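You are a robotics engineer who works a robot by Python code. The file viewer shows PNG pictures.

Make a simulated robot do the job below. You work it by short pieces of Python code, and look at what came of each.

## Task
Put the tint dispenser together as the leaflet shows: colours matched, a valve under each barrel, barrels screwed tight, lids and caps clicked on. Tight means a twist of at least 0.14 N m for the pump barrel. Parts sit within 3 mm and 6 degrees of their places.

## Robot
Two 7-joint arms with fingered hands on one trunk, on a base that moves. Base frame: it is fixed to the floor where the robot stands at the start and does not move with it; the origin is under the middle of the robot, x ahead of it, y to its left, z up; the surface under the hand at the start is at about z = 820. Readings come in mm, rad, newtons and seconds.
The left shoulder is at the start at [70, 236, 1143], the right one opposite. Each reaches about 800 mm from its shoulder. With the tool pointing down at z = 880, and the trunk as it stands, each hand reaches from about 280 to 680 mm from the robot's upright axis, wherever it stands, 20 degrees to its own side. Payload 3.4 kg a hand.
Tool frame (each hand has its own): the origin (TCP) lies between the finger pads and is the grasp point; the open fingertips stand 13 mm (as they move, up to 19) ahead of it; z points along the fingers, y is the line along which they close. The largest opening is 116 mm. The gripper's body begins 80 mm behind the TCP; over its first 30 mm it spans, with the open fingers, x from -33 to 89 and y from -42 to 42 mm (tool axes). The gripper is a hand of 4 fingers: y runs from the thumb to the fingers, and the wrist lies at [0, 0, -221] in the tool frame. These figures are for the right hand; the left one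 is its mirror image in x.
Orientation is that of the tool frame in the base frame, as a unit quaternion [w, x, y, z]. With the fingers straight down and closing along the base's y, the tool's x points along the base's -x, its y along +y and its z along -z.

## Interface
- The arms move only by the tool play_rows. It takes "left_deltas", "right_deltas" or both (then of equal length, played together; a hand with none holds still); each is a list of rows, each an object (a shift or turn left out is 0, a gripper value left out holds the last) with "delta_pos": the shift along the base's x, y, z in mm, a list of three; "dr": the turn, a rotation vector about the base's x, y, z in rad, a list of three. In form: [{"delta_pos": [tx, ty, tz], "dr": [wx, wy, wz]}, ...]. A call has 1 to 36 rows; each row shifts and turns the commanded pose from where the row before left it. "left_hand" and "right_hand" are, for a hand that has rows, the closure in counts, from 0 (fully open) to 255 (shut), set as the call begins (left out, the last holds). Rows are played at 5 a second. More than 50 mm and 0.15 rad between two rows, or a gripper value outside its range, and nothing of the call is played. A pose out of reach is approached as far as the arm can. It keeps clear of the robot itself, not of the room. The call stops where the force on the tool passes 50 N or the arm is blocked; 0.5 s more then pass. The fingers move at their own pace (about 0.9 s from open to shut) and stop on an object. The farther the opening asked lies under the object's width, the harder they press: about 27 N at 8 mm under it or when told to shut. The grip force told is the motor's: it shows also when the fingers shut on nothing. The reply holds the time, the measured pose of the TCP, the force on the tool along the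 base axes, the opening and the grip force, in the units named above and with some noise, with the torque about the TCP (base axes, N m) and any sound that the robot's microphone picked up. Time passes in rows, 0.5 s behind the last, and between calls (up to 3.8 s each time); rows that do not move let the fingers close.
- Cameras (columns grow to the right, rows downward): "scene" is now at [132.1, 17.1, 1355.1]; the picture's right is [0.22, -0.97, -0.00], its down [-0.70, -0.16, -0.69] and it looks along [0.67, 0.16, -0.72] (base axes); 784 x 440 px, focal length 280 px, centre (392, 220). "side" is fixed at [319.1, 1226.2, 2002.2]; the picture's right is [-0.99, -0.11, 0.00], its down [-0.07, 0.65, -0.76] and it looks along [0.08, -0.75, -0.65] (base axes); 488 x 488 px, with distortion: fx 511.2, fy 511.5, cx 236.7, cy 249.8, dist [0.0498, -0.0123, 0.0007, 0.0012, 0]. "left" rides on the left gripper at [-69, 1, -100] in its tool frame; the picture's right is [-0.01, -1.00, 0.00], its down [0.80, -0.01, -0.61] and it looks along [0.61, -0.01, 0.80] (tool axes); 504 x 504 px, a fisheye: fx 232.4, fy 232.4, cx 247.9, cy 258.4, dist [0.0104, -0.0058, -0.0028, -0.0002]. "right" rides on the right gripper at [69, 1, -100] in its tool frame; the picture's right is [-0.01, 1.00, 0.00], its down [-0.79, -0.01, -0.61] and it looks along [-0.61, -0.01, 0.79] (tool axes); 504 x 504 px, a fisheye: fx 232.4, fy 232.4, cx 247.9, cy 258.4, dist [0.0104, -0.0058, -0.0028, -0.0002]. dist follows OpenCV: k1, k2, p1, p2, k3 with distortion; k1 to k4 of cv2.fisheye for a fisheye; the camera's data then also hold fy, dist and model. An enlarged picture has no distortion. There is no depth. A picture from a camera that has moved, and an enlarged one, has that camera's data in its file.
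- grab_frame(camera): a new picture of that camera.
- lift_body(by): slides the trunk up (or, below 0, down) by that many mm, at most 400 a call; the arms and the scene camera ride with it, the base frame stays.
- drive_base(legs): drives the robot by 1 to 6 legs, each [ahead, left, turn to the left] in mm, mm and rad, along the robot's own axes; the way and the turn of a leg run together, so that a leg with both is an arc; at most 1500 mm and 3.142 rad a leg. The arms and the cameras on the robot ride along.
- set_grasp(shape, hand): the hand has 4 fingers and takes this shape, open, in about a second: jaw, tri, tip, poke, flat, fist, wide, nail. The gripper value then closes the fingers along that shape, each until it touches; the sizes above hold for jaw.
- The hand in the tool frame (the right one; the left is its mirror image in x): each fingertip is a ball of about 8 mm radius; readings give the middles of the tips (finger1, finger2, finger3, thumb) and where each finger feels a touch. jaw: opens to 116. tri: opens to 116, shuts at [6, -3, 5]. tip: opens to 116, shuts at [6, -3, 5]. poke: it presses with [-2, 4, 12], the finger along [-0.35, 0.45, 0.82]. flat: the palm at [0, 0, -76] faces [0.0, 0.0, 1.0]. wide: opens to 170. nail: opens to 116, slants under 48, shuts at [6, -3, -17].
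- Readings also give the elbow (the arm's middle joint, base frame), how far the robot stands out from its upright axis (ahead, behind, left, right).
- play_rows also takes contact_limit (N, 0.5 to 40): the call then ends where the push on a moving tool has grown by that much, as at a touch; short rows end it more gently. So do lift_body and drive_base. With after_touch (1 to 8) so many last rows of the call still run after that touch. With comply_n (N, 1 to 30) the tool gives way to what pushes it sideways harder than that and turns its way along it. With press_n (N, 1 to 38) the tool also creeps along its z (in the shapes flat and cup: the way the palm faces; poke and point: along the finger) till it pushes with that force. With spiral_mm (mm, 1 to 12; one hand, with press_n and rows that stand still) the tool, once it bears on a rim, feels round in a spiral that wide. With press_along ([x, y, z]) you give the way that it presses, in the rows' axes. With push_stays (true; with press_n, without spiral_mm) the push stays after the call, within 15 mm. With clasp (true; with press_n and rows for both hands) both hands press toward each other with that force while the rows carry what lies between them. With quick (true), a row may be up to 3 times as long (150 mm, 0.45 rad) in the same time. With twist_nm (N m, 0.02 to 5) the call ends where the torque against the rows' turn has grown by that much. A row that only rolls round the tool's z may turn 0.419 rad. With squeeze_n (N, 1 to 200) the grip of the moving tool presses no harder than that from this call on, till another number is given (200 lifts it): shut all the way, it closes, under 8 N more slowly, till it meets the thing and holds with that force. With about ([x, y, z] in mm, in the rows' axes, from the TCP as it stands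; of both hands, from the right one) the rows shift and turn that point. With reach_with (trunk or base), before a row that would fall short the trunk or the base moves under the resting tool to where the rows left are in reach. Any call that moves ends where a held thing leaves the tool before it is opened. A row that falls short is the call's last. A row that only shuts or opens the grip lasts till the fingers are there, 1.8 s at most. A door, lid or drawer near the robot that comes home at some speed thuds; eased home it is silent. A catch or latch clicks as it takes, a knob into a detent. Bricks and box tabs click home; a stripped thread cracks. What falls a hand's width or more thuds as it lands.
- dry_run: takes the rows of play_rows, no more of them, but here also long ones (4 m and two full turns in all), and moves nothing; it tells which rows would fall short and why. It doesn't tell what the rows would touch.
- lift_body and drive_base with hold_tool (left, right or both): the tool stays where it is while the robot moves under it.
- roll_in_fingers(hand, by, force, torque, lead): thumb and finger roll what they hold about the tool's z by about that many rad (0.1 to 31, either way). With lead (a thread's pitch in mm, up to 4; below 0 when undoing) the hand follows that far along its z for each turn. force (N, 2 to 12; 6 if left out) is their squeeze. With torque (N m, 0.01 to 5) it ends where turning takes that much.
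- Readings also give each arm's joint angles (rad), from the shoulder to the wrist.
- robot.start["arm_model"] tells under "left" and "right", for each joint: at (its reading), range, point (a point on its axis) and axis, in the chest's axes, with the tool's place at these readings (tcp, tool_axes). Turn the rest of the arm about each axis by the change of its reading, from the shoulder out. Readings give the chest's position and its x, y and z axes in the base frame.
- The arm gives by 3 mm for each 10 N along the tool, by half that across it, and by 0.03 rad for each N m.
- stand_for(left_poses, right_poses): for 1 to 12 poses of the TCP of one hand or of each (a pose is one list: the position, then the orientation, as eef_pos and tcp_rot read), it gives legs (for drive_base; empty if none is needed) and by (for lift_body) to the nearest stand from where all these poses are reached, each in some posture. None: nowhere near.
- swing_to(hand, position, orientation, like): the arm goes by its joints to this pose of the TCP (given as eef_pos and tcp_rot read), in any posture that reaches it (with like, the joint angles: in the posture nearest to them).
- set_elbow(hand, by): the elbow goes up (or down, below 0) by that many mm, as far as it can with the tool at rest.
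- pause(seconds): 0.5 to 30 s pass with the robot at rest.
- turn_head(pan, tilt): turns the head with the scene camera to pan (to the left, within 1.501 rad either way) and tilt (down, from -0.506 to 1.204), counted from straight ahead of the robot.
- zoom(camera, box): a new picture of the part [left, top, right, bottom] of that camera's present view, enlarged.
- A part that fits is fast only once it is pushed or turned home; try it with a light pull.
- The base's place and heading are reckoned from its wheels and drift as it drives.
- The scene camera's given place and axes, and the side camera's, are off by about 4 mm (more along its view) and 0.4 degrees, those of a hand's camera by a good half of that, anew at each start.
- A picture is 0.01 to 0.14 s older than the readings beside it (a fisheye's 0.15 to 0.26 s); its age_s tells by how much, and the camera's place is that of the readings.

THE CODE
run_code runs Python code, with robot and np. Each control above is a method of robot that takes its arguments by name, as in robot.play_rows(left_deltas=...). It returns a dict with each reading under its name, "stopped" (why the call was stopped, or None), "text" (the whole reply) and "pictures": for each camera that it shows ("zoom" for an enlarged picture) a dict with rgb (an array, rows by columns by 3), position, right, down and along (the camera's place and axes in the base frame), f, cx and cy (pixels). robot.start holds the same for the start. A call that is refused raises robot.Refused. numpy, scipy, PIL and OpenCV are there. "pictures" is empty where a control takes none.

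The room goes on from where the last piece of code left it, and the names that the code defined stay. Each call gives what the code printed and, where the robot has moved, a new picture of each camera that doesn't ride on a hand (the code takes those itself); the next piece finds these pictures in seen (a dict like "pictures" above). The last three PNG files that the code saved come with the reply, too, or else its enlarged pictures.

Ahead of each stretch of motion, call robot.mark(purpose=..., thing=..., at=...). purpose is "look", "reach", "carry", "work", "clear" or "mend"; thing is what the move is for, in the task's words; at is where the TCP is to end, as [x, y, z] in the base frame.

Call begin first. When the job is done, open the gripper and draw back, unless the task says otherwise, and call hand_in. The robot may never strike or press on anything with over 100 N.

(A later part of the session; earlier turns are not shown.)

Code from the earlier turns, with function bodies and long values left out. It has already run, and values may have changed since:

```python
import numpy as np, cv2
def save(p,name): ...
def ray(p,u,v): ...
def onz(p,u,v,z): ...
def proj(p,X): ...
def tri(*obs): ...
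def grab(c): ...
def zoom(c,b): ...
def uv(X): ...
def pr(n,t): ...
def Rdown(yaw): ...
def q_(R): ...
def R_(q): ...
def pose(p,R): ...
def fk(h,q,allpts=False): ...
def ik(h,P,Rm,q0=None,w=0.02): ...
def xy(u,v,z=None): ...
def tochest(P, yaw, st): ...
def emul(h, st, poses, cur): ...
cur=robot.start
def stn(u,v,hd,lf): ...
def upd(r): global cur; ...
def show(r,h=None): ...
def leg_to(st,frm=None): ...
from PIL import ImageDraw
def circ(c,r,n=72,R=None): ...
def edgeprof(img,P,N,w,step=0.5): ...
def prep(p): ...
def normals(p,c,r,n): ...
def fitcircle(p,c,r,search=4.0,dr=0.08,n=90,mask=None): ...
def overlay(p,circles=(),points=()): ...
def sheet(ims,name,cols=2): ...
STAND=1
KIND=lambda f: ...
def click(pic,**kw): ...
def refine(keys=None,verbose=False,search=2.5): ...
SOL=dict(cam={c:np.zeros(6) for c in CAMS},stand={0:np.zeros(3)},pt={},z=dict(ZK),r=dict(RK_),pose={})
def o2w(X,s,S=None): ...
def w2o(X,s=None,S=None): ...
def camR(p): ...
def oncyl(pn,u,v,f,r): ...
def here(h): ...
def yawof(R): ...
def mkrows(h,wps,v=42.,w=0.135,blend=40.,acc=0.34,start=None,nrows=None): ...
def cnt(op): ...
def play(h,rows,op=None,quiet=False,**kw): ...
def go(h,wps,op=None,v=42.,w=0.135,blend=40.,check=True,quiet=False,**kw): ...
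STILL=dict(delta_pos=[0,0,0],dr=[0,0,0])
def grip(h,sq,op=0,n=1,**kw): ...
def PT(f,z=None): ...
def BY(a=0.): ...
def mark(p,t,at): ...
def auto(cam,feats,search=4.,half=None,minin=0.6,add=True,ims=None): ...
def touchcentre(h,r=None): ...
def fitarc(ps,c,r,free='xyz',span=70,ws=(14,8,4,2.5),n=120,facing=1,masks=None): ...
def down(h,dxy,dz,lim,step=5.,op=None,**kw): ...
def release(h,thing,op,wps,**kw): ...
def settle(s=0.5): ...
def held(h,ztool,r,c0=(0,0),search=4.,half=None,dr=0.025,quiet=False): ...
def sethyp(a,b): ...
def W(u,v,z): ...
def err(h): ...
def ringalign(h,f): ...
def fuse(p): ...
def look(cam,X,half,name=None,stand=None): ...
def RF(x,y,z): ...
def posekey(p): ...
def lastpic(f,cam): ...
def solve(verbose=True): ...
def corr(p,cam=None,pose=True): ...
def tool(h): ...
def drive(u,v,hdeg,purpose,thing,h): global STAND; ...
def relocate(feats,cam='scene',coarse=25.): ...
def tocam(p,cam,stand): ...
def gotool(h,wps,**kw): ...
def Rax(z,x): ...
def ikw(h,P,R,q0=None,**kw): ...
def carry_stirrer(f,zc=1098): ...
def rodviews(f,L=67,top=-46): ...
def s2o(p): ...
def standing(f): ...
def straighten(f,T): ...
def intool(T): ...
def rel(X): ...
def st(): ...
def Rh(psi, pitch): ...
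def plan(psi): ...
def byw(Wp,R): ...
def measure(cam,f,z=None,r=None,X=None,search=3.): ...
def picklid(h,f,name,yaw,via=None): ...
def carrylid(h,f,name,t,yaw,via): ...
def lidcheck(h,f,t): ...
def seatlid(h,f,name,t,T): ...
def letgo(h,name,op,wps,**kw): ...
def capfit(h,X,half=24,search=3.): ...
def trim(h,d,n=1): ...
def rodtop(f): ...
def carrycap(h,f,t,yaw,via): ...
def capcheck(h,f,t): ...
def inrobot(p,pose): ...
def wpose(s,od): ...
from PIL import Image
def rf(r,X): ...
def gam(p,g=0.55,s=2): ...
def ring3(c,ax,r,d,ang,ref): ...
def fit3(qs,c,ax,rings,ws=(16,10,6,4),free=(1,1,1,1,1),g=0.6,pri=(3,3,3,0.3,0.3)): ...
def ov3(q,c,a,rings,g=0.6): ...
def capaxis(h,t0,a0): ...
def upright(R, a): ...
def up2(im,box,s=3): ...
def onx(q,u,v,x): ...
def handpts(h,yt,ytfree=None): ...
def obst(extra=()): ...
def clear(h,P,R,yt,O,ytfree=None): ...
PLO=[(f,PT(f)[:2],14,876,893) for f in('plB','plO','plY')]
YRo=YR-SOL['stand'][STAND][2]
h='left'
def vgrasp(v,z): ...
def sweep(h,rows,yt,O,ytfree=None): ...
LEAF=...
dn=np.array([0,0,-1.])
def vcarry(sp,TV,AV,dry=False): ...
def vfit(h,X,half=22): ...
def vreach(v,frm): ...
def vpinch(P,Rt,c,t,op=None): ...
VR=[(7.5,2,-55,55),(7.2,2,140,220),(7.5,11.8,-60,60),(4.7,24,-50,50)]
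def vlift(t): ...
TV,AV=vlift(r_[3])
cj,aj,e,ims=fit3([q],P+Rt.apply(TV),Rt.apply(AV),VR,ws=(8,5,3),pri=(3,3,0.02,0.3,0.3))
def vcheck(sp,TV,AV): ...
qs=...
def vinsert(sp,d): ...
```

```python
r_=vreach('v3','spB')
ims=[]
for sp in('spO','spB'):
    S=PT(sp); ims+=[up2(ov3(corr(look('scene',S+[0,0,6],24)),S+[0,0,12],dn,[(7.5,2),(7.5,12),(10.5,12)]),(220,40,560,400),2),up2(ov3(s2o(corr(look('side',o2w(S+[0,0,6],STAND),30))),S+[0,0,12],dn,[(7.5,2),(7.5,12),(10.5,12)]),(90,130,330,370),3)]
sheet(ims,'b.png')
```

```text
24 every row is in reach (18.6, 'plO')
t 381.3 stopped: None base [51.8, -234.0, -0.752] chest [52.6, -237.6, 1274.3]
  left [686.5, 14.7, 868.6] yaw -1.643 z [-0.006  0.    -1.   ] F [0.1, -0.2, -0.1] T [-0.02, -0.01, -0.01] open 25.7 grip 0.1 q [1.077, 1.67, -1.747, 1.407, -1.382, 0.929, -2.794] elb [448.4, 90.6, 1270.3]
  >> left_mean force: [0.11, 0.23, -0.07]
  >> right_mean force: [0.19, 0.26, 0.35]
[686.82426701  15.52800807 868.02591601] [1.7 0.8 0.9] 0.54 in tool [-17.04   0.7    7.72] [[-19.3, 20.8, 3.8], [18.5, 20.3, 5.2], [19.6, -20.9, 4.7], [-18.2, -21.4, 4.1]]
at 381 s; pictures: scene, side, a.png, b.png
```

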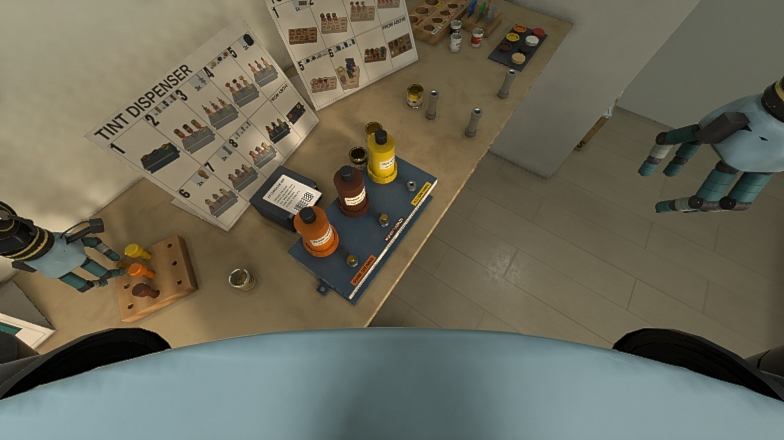

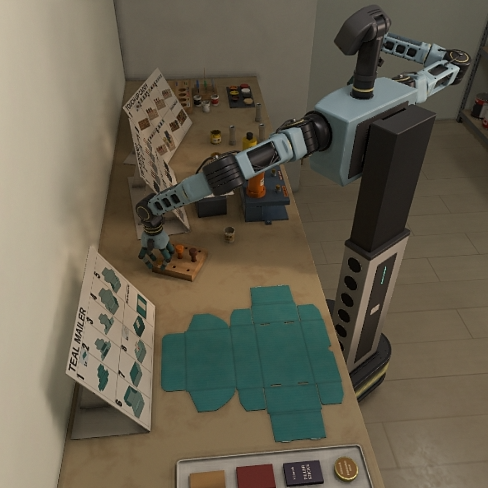

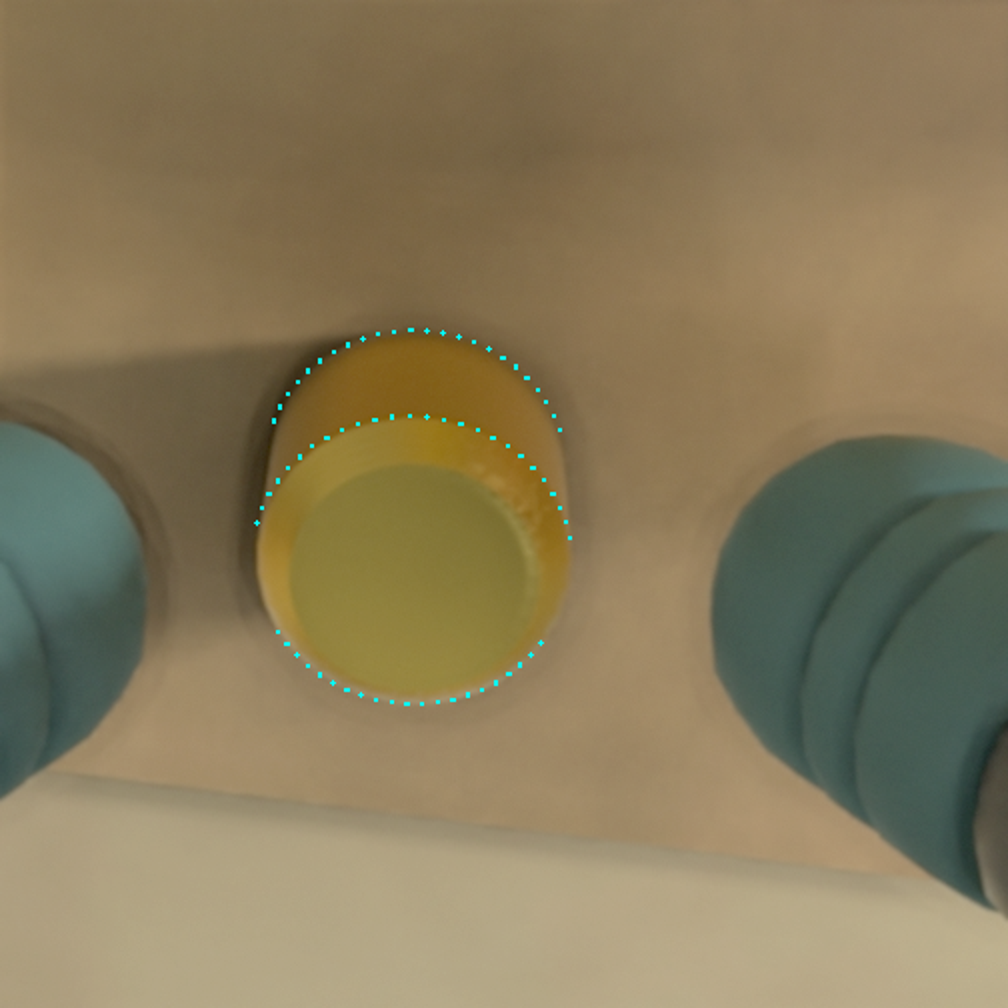

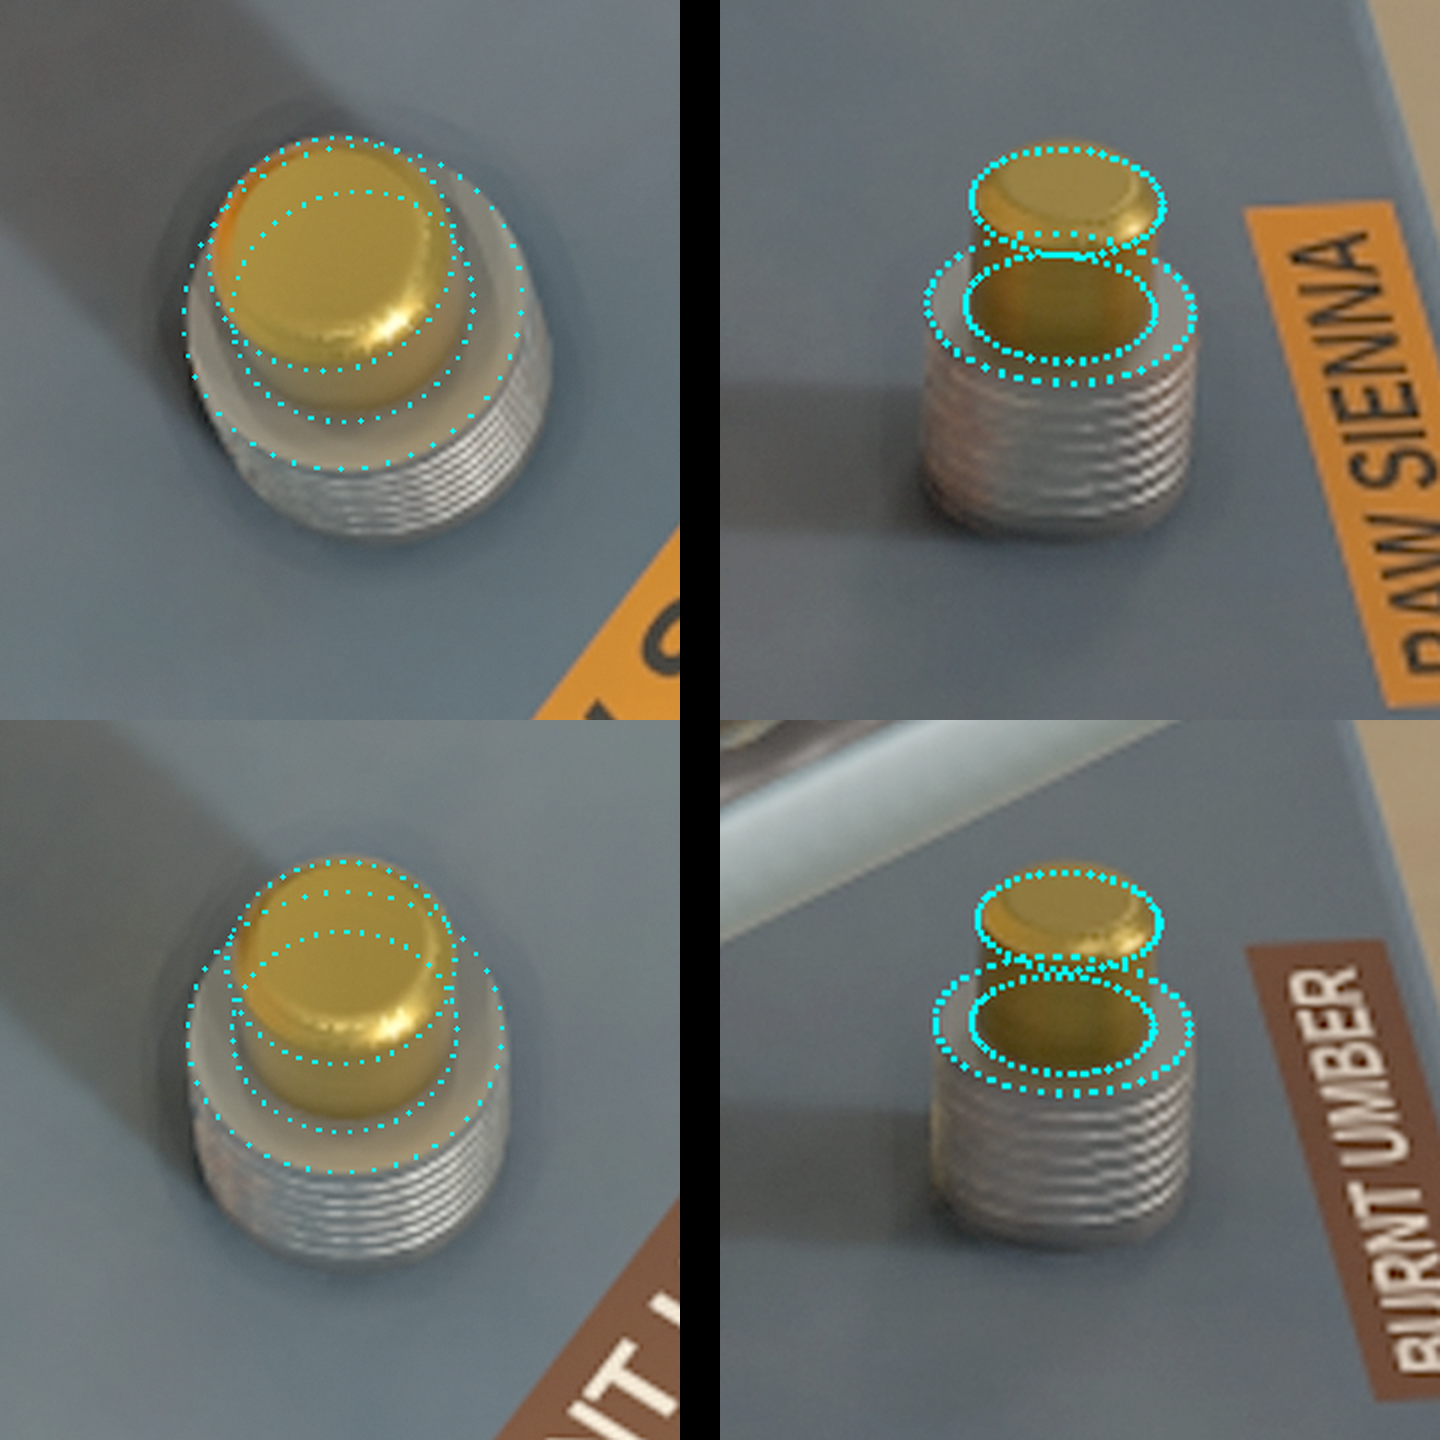

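```python
def vpinch(P,Rt,c,t,op=None):
    d=Rt.apply([t[0]+18.6,t[1],0])*0.85
    rows=[dict(delta_pos=[d[0],d[1],-2.5])]+[dict(delta_pos=[0,0,z]) for z in(-2,-1.5,-1,-1,-.7)]
    play(h,rows,op,contact_limit=2,quiet=True); print(cur['stopped'],cur['left_eef_pos'],cur['left_wrist_force'],cur.get('left_touch'))
    P,Rt=tool(h); c,e,im,q=vfit(h,c); t=Rt.inv().apply(c-P); print('in tool',t.round(2))
    if abs(t[1])<1.7 and abs(t[0]+18.6)<0.7 and P[2]<863.2:
        grip(h,5,quiet=True); settle(); show(cur,h); print(cur['left_fingertips'])
        P,Rt=tool(h); c,e,im,q=vfit(h,c); t=Rt.inv().apply(c-P); print('in tool',t.round(2))
    im.resize((1008,1008)).save('a.png'); return P,Rt,c,t
r_=vpinch(*r_,op=20)
```

```text
stopped in row 6 (left hand): the force on the tool changed by as much as was asked; the commanded pose now lies on the row's line, as far along as the tool got [687.7, 17.3, 861.1] [-0.3, -0.7, -0.6] None
in tool [-18.82  -0.68   0.64]
t 384.9 stopped: None base [51.8, -234.0, -0.752] chest [52.5, -237.7, 1274.3]
  left [686.9, 16.5, 861.3] yaw -1.643 z [-0.006  0.    -1.   ] F [-0.3, -1.2, 1.6] T [0.0, 0.02, 0.0] open 7.2 grip 4.9 q [1.065, 1.651, -1.758, 1.379, -1.365, 0.909, -2.81] elb [453.9, 85.2, 1266.3]
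  >> left_mean force: [-0.78, -0.21, 0.38]
  >> left_touch: [[-18.5, 9.2, 4.9], -, -, [-17.1, -6.0, 3.8]]
  >> right_mean force: [-0.18, -0.29, 0.24]
[[-19.5, 13.6, 4.6], [18.7, 6.4, 3.4], [19.5, -6.8, 4.0], [-18.3, -11.5, 4.2]]
in tool [-18.45   0.55   0.67]
at 385 s; pictures: scene, side, a.png
```

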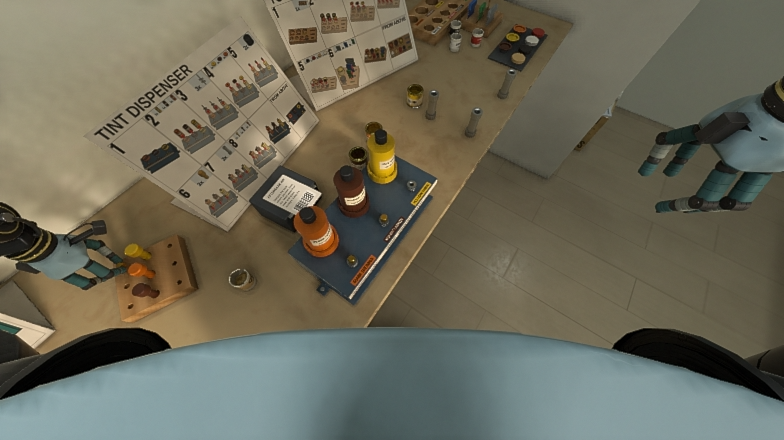

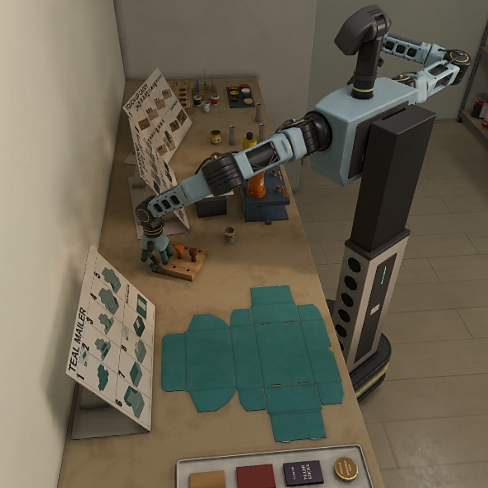

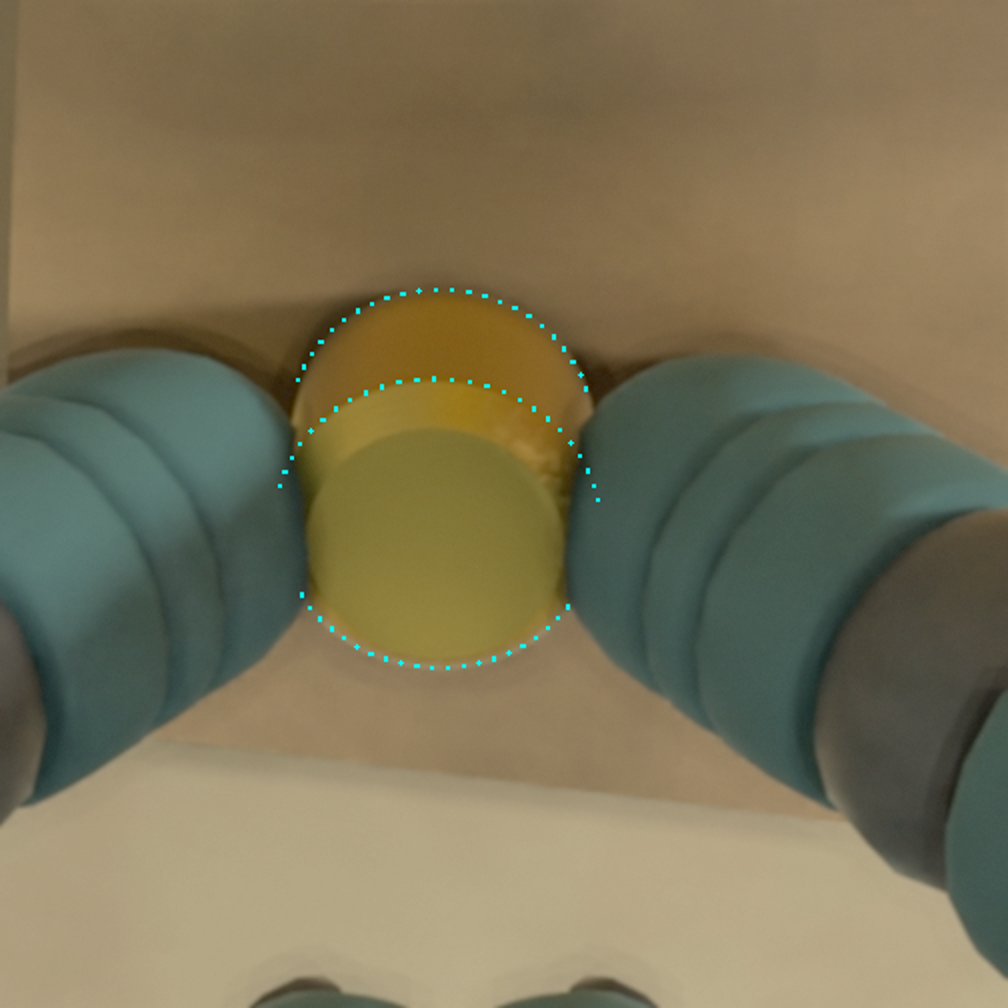

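```python
def vlift(t):
    mark('carry','valve',here(h)[0]+[0,0,56])
    play(h,[dict(delta_pos=[0,0,z]) for z in(4,8,8,8,10,10,8)]); print(cur['left_fingertips'])
    P,Rt=tool(h); t=np.array([t[0],t[1],t[2]-0.5]); X=P+Rt.apply(t+[0,0,12]); q=corr(look(h,X,26)); qs=corr(look('scene',X,28))
    cj,aj,e,ims=fit3([q],P+Rt.apply(t),Rt.apply([0,0,1.]),VR,ws=(12,8,5,3),pri=(3,3,0.02,0.3,0.3))
    TV=Rt.inv().apply(cj-P); AV=Rt.inv().apply(aj); print(TV.round(2),AV.round(3),round(e,2))
    sheet([up2(ims[0],(110,150,370,430),2),up2(ov3(qs,cj,aj,[(7.5,2),(7.5,12),(4.7,24)]),(200,60,560,340),2)],'c.png'); return TV,AV,e
TV,AV,e=vlift(r_[3]); T=cur.get('left_touch')
if T and T[0] and T[3] and e<0.7 and abs(TV[0]+18.8)<1.2 and np.hypot(*AV[:2])<0.07:
    if vcarry('spY',TV,AV): d,q,qs,qd=vcheck('spY',TV,AV)
```

```text
t 386.7 stopped: None base [51.8, -234.0, -0.752] chest [52.4, -237.6, 1274.3]
  left [689.1, 18.0, 917.8] yaw -1.641 z [-0.007  0.002 -1.   ] F [0.2, -0.3, -0.6] T [0.0, 0.0, -0.01] open 7.2 grip 5.3 q [1.103, 1.766, -1.634, 1.487, -1.421, 1.063, -2.784] elb [434.1, 101.7, 1284.3]
  >> left_touch: [[-18.7, 8.0, 4.0], -, -, [-17.9, -5.9, 4.2]]
  >> left joints allow a turn about the tool's z of: [0.175, -5.76]
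[[-19.5, 13.6, 4.6], [18.7, 6.4, 3.4], [19.5, -6.8, 4.0], [-18.3, -11.5, 4.2]]
[-18.66   0.78   0.18] [-0.013 -0.008  1.   ] 0.49
27 every row is in reach (19.4, 'canY') 29.4
t 393.7 stopped: None base [51.8, -234.0, -0.752] chest [52.5, -240.9, 1275.1]
  left [349.5, -585.2, 954.9] yaw -0.589 z [-0.004  0.02  -1.   ] F [0.2, -0.2, 0.2] T [0.02, -0.01, 0.0] open 7.5 grip 4.6 q [1.278, 0.068, -1.511, 1.312, -1.854, 1.548, -0.168] elb [449.4, -300.2, 1199.6]
  >> left_mean force: [0.37, -0.11, 0.24]
  >> left_touch: [[-19.3, 8.6, 4.3], -, -, [-18.2, -6.3, 3.8]]
  >> right_mean force: [0.13, 0.06, -0.22]
spigot seen - model [-0.7  1.   0. ] 0.13 valve [-19.1    0.84   0.18] [-0.019 -0.002  1.   ] 0.45 tip - spigot [-0.68 -1.56  4.2 ] axis [ 0.011  0.008 -1.   ]
at 394 s; pictures: scene, side, c.png, a.png, b.png
```

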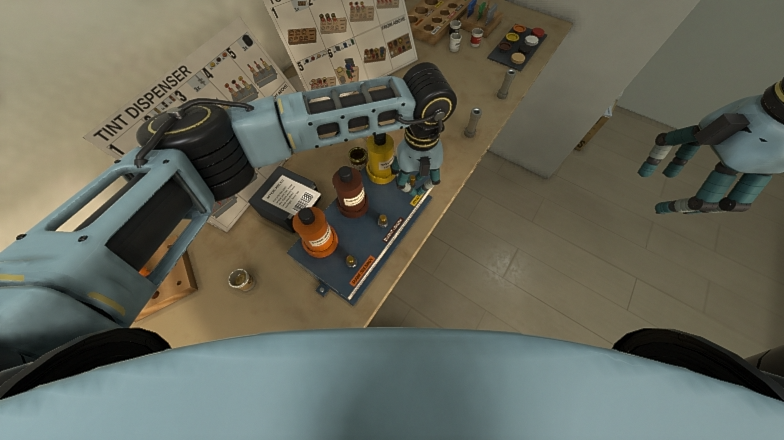

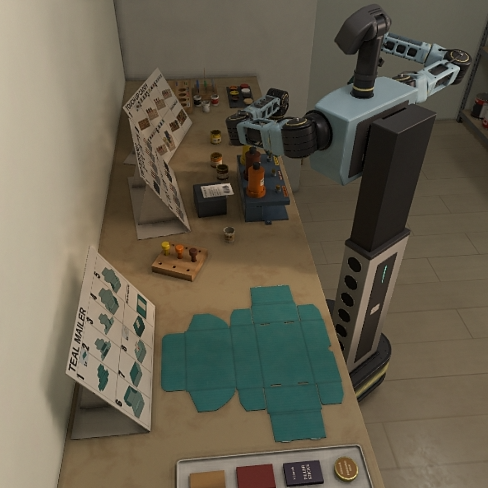

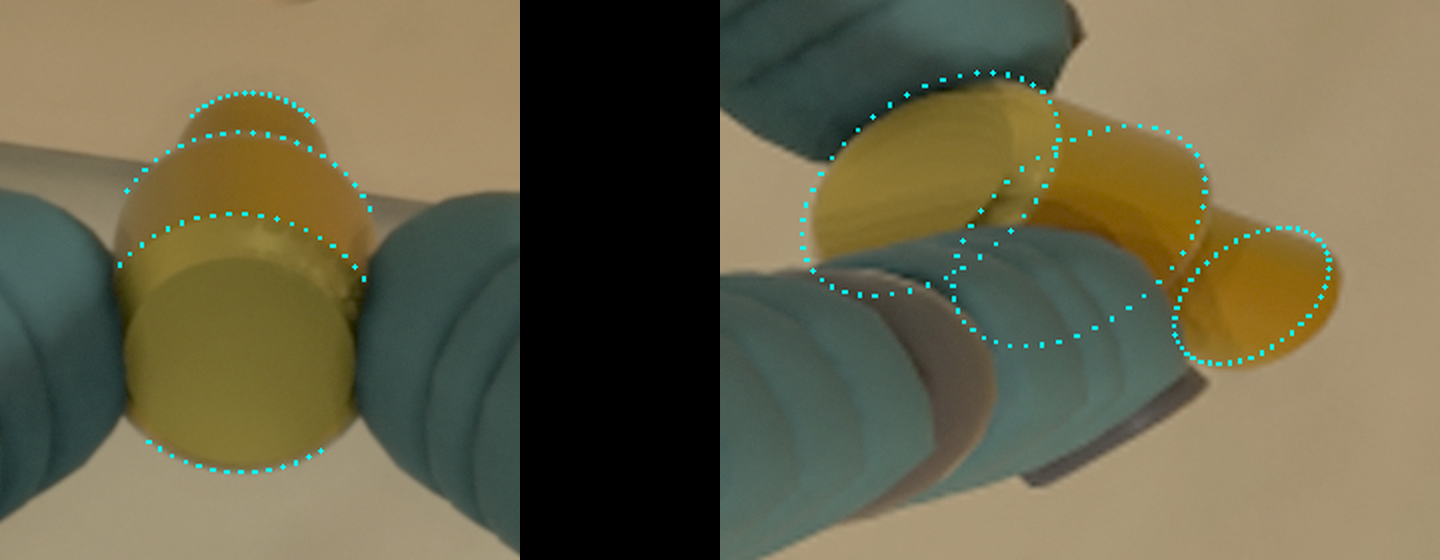

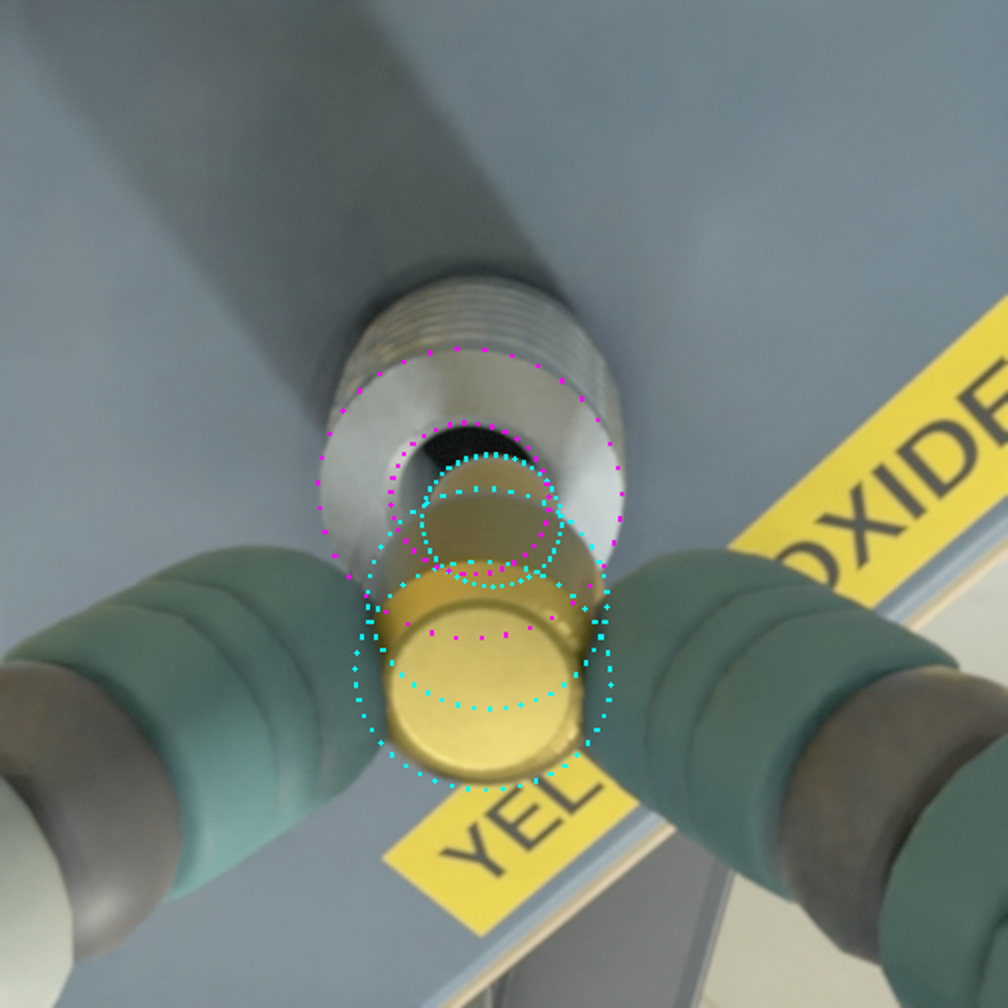

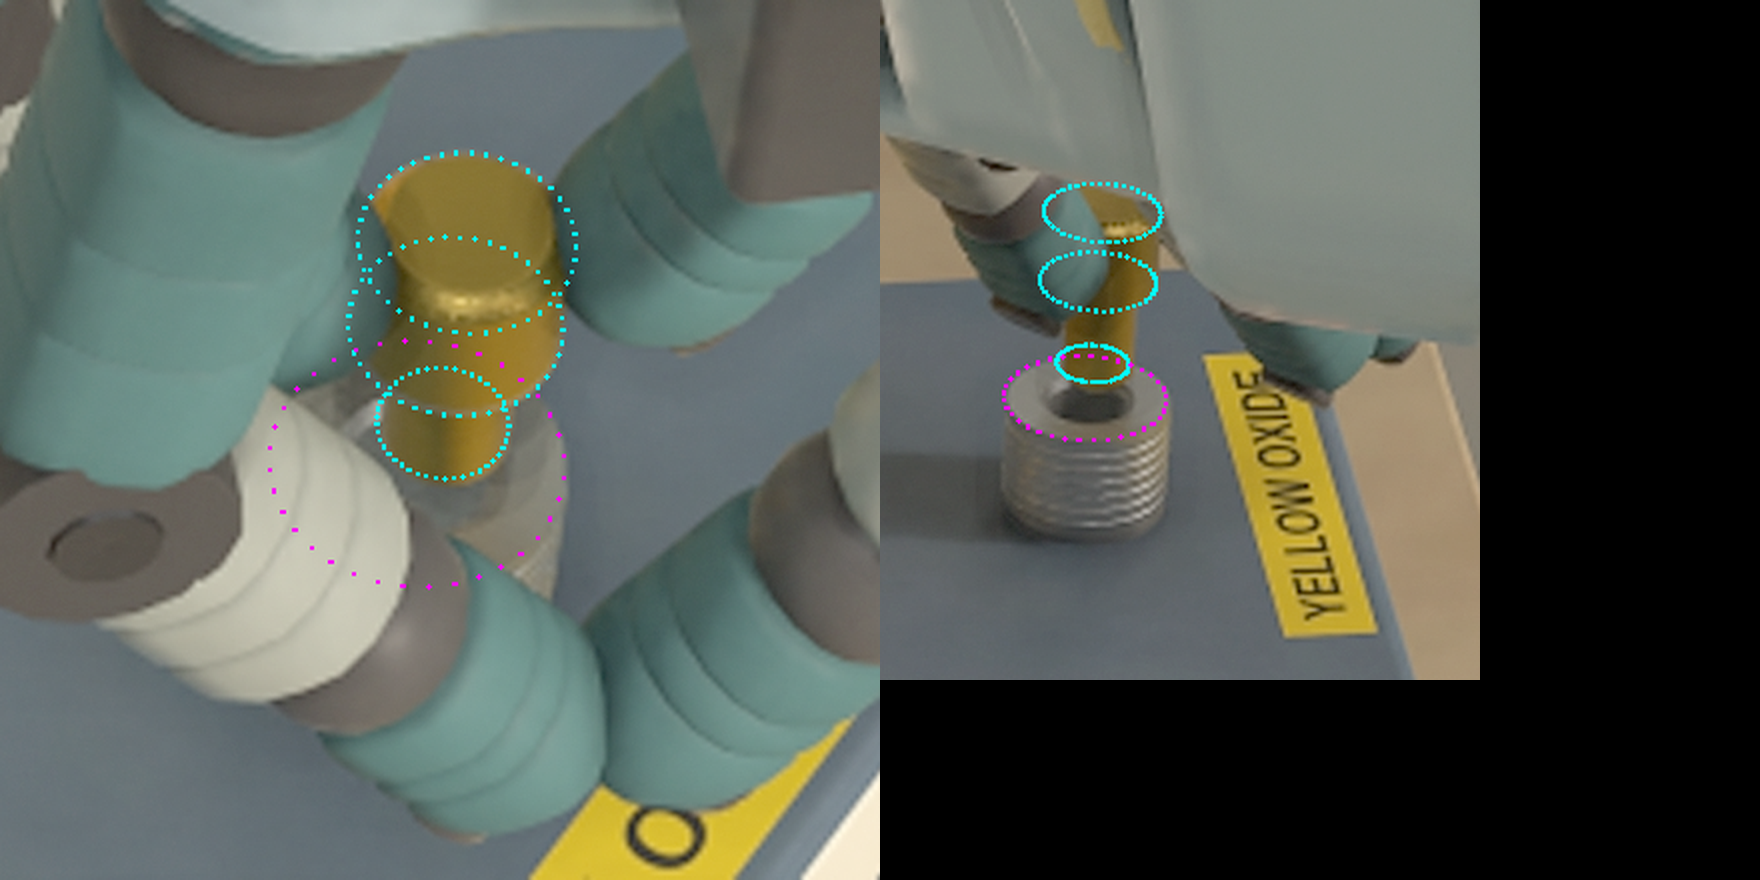

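```python
vinsert('spY',[-1.0,-1.3])
```

```text
t 396.1 stopped: stopped in row 9 (left hand): the force on the tool changed by as much as was asked; the commanded pose now lies on the row's line, as far along as the tool got base [51.8, -234.0, -0.752] chest [52.6, -240.9, 1275.0]
  left [350.0, -584.2, 938.6] yaw -0.590 z [-0.002  0.021 -1.   ] F [0.2, 1.2, 0.3] T [0.01, 0.01, 0.0] open 7.3 grip 5.3 q [1.255, 0.068, -1.532, 1.3, -1.871, 1.518, -0.173] elb [447.1, -299.5, 1189.5]
  >> left_touch: [[-18.4, 8.1, 3.8], -, -, [-17.4, -6.2, 4.1]]
  >> left joints allow a turn about the tool's z of: [2.793, -3.316]
  >> stopped in row 9 (left hand): the force on the tool changed by as much as was asked; the commanded pose now lies on the row's line, as far along as the tool got
travel 16.299999999999955 [[-19.5, 13.6, 4.6], [18.7, 6.4, 3.4], [19.5, -6.8, 4.0], [-18.3, -11.5, 4.2]]
at 396 s; pictures: scene, side, a.png
```

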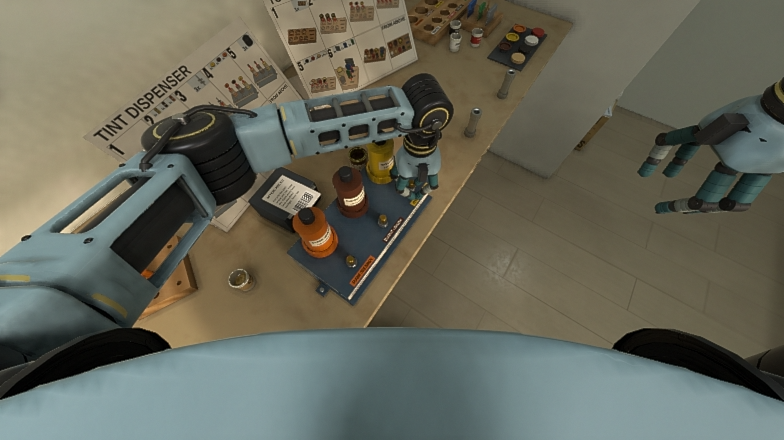

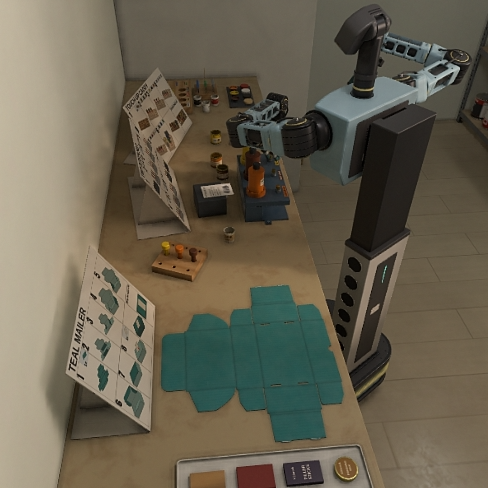

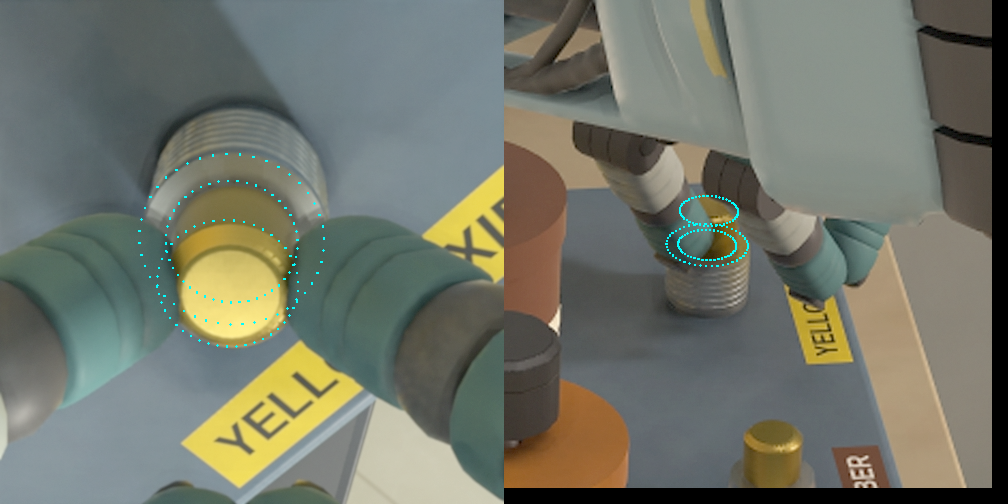

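```python
P,R0=here(h); K=RF(300,425,1110)
wps=[(P+[0,0,1.5],R0,0),(np.r_[P[:2],1085],R0,32),(W(470,-400,1110),Rdown(-0.35),80),(K,Rdown(YRo))]
rows=[STILL]+mkrows(h,wps,v=42); tx=robot.dry_run(left_deltas=rows)['text']; sw=sweep(h,rows,21,obst(PLO+LEAF)); print(len(rows),tx[:150].split('\n')[0],min(sw))
if tx.startswith('every row') and min(sw)[0]>10:
    mark('clear','valve',K); play(h,rows,25,quiet=True); settle(); show(cur,h)
ims=[]
for sp in('spY',):
    S=PT(sp); ims+=[up2(ov3(corr(look('scene',S+[0,0,6],24)),S+[0,0,12],dn,[(7.5,2),(7.5,12),(10.5,12)]),(220,40,560,400),2),up2(ov3(s2o(corr(look('side',o2w(S+[0,0,6],STAND),30))),S+[0,0,12],dn,[(7.5,2),(7.5,12),(10.5,12)]),(90,130,330,370),3)]
sheet(ims,'a.png')
s=stn(-130,-560,0,130)
for f,z in[('bar1',900),('bar1',1040),('bar2',900),('bar3',900),('spY',995),('spY',1045),('spB',995),('spO',995),('spO',1045)]:
    X=np.r_[SOL['pt'][f][:2],z]; p,Rm=tochest(X,3.0,s); q,e=ik('right',p,Rm,[1.3,1.0,-1.3,1.8,-1.6,1.7,0]); print(f,z,p.round(0),q.round(2),round(e,3))
```

```text
19 every row is in reach (19.8, 'canY')
t 402.4 stopped: None base [51.8, -234.0, -0.752] chest [52.5, -237.1, 1276.1]
  left [561.9, -127.4, 1110.9] yaw -0.212 z [-0.002 -0.002 -1.   ] F [0.0, -0.4, -0.4] T [0.01, 0.04, 0.01] open 25.2 grip 0.0 q [1.36, 1.93, -1.194, 2.241, -1.398, 1.663, -0.7] elb [396.2, 127.7, 1298.5]
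  >> left_mean force: [-0.24, 0.06, 0.22]
  >> right_mean force: [-0.1, 0.07, 0.04]
bar1 900 [ 367. -407. -374.] [ 1.05  1.5  -1.52  1.93 -1.78  1.15 -0.76] 0.0
bar1 1040 [ 367. -407. -234.] [ 1.28  1.63 -1.34  2.07 -1.58  1.52 -0.79] 0.0
bar2 900 [ 502. -401. -374.] [ 1.12  1.04 -1.41  1.33 -1.74  1.3  -0.94] 0.0
bar3 900 [ 356. -615. -374.] [ 1.03  1.53 -1.51  1.26 -1.43  1.1  -1.53] 0.0
spY 995 [ 379.  -88. -279.] [ 1.25  0.66 -1.43  2.05 -1.82  1.63  0.14] 0.0
spY 1045 [ 379.  -88. -229.] [ 1.5   0.67 -1.53  2.07 -1.62  1.6   0.17] 0.0
spB 995 [ 379.   22. -279.] [ 1.29  0.26 -1.47  1.78 -1.83  1.65  0.27] 0.0
spO 995 [ 379.  132. -279.] [ 1.46 -0.14 -1.64  1.36 -1.67  1.5   0.28] 0.001
spO 1045 [ 379.  132. -229.] [ 1.45 -0.14 -1.48  1.38 -1.71  1.65  0.28] 0.0
at 402 s; pictures: scene, side, a.png
```

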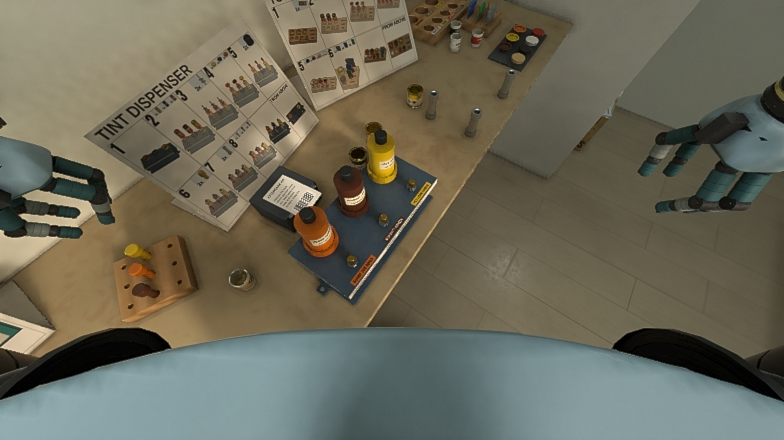

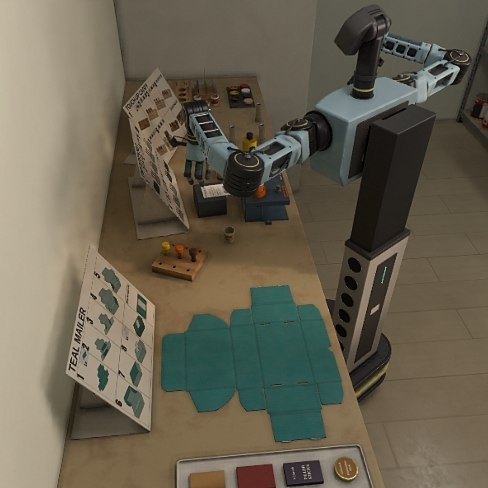

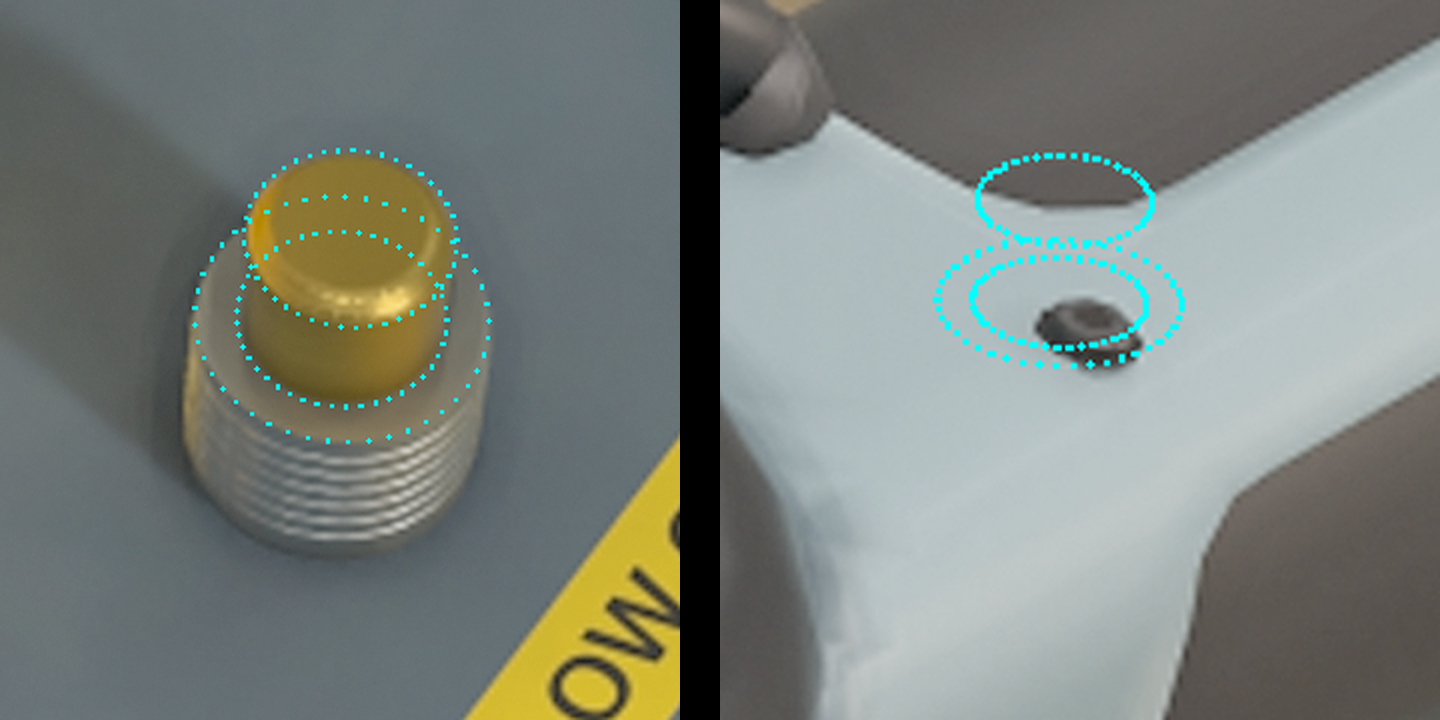

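```python
z1=zoom('scene',[185,135,275,225]); z2=zoom('scene',[240,85,320,175])
a=Image.fromarray(z1['rgb']).rotate(-37,Image.BICUBIC); b=Image.fromarray(z2['rgb']).rotate(-37,Image.BICUBIC)
a.resize((a.width*2,a.height*2),Image.LANCZOS).save('a.png'); b.resize((b.width*2,b.height*2),Image.LANCZOS).save('b.png')
sheet([corr(look('scene',PT('bar1',863),55)),s2o(corr(look('side',o2w(PT('bar2',863),STAND),60)))],'c.png')
```

```text
at 402 s; pictures: a.png, b.png, c.png
```

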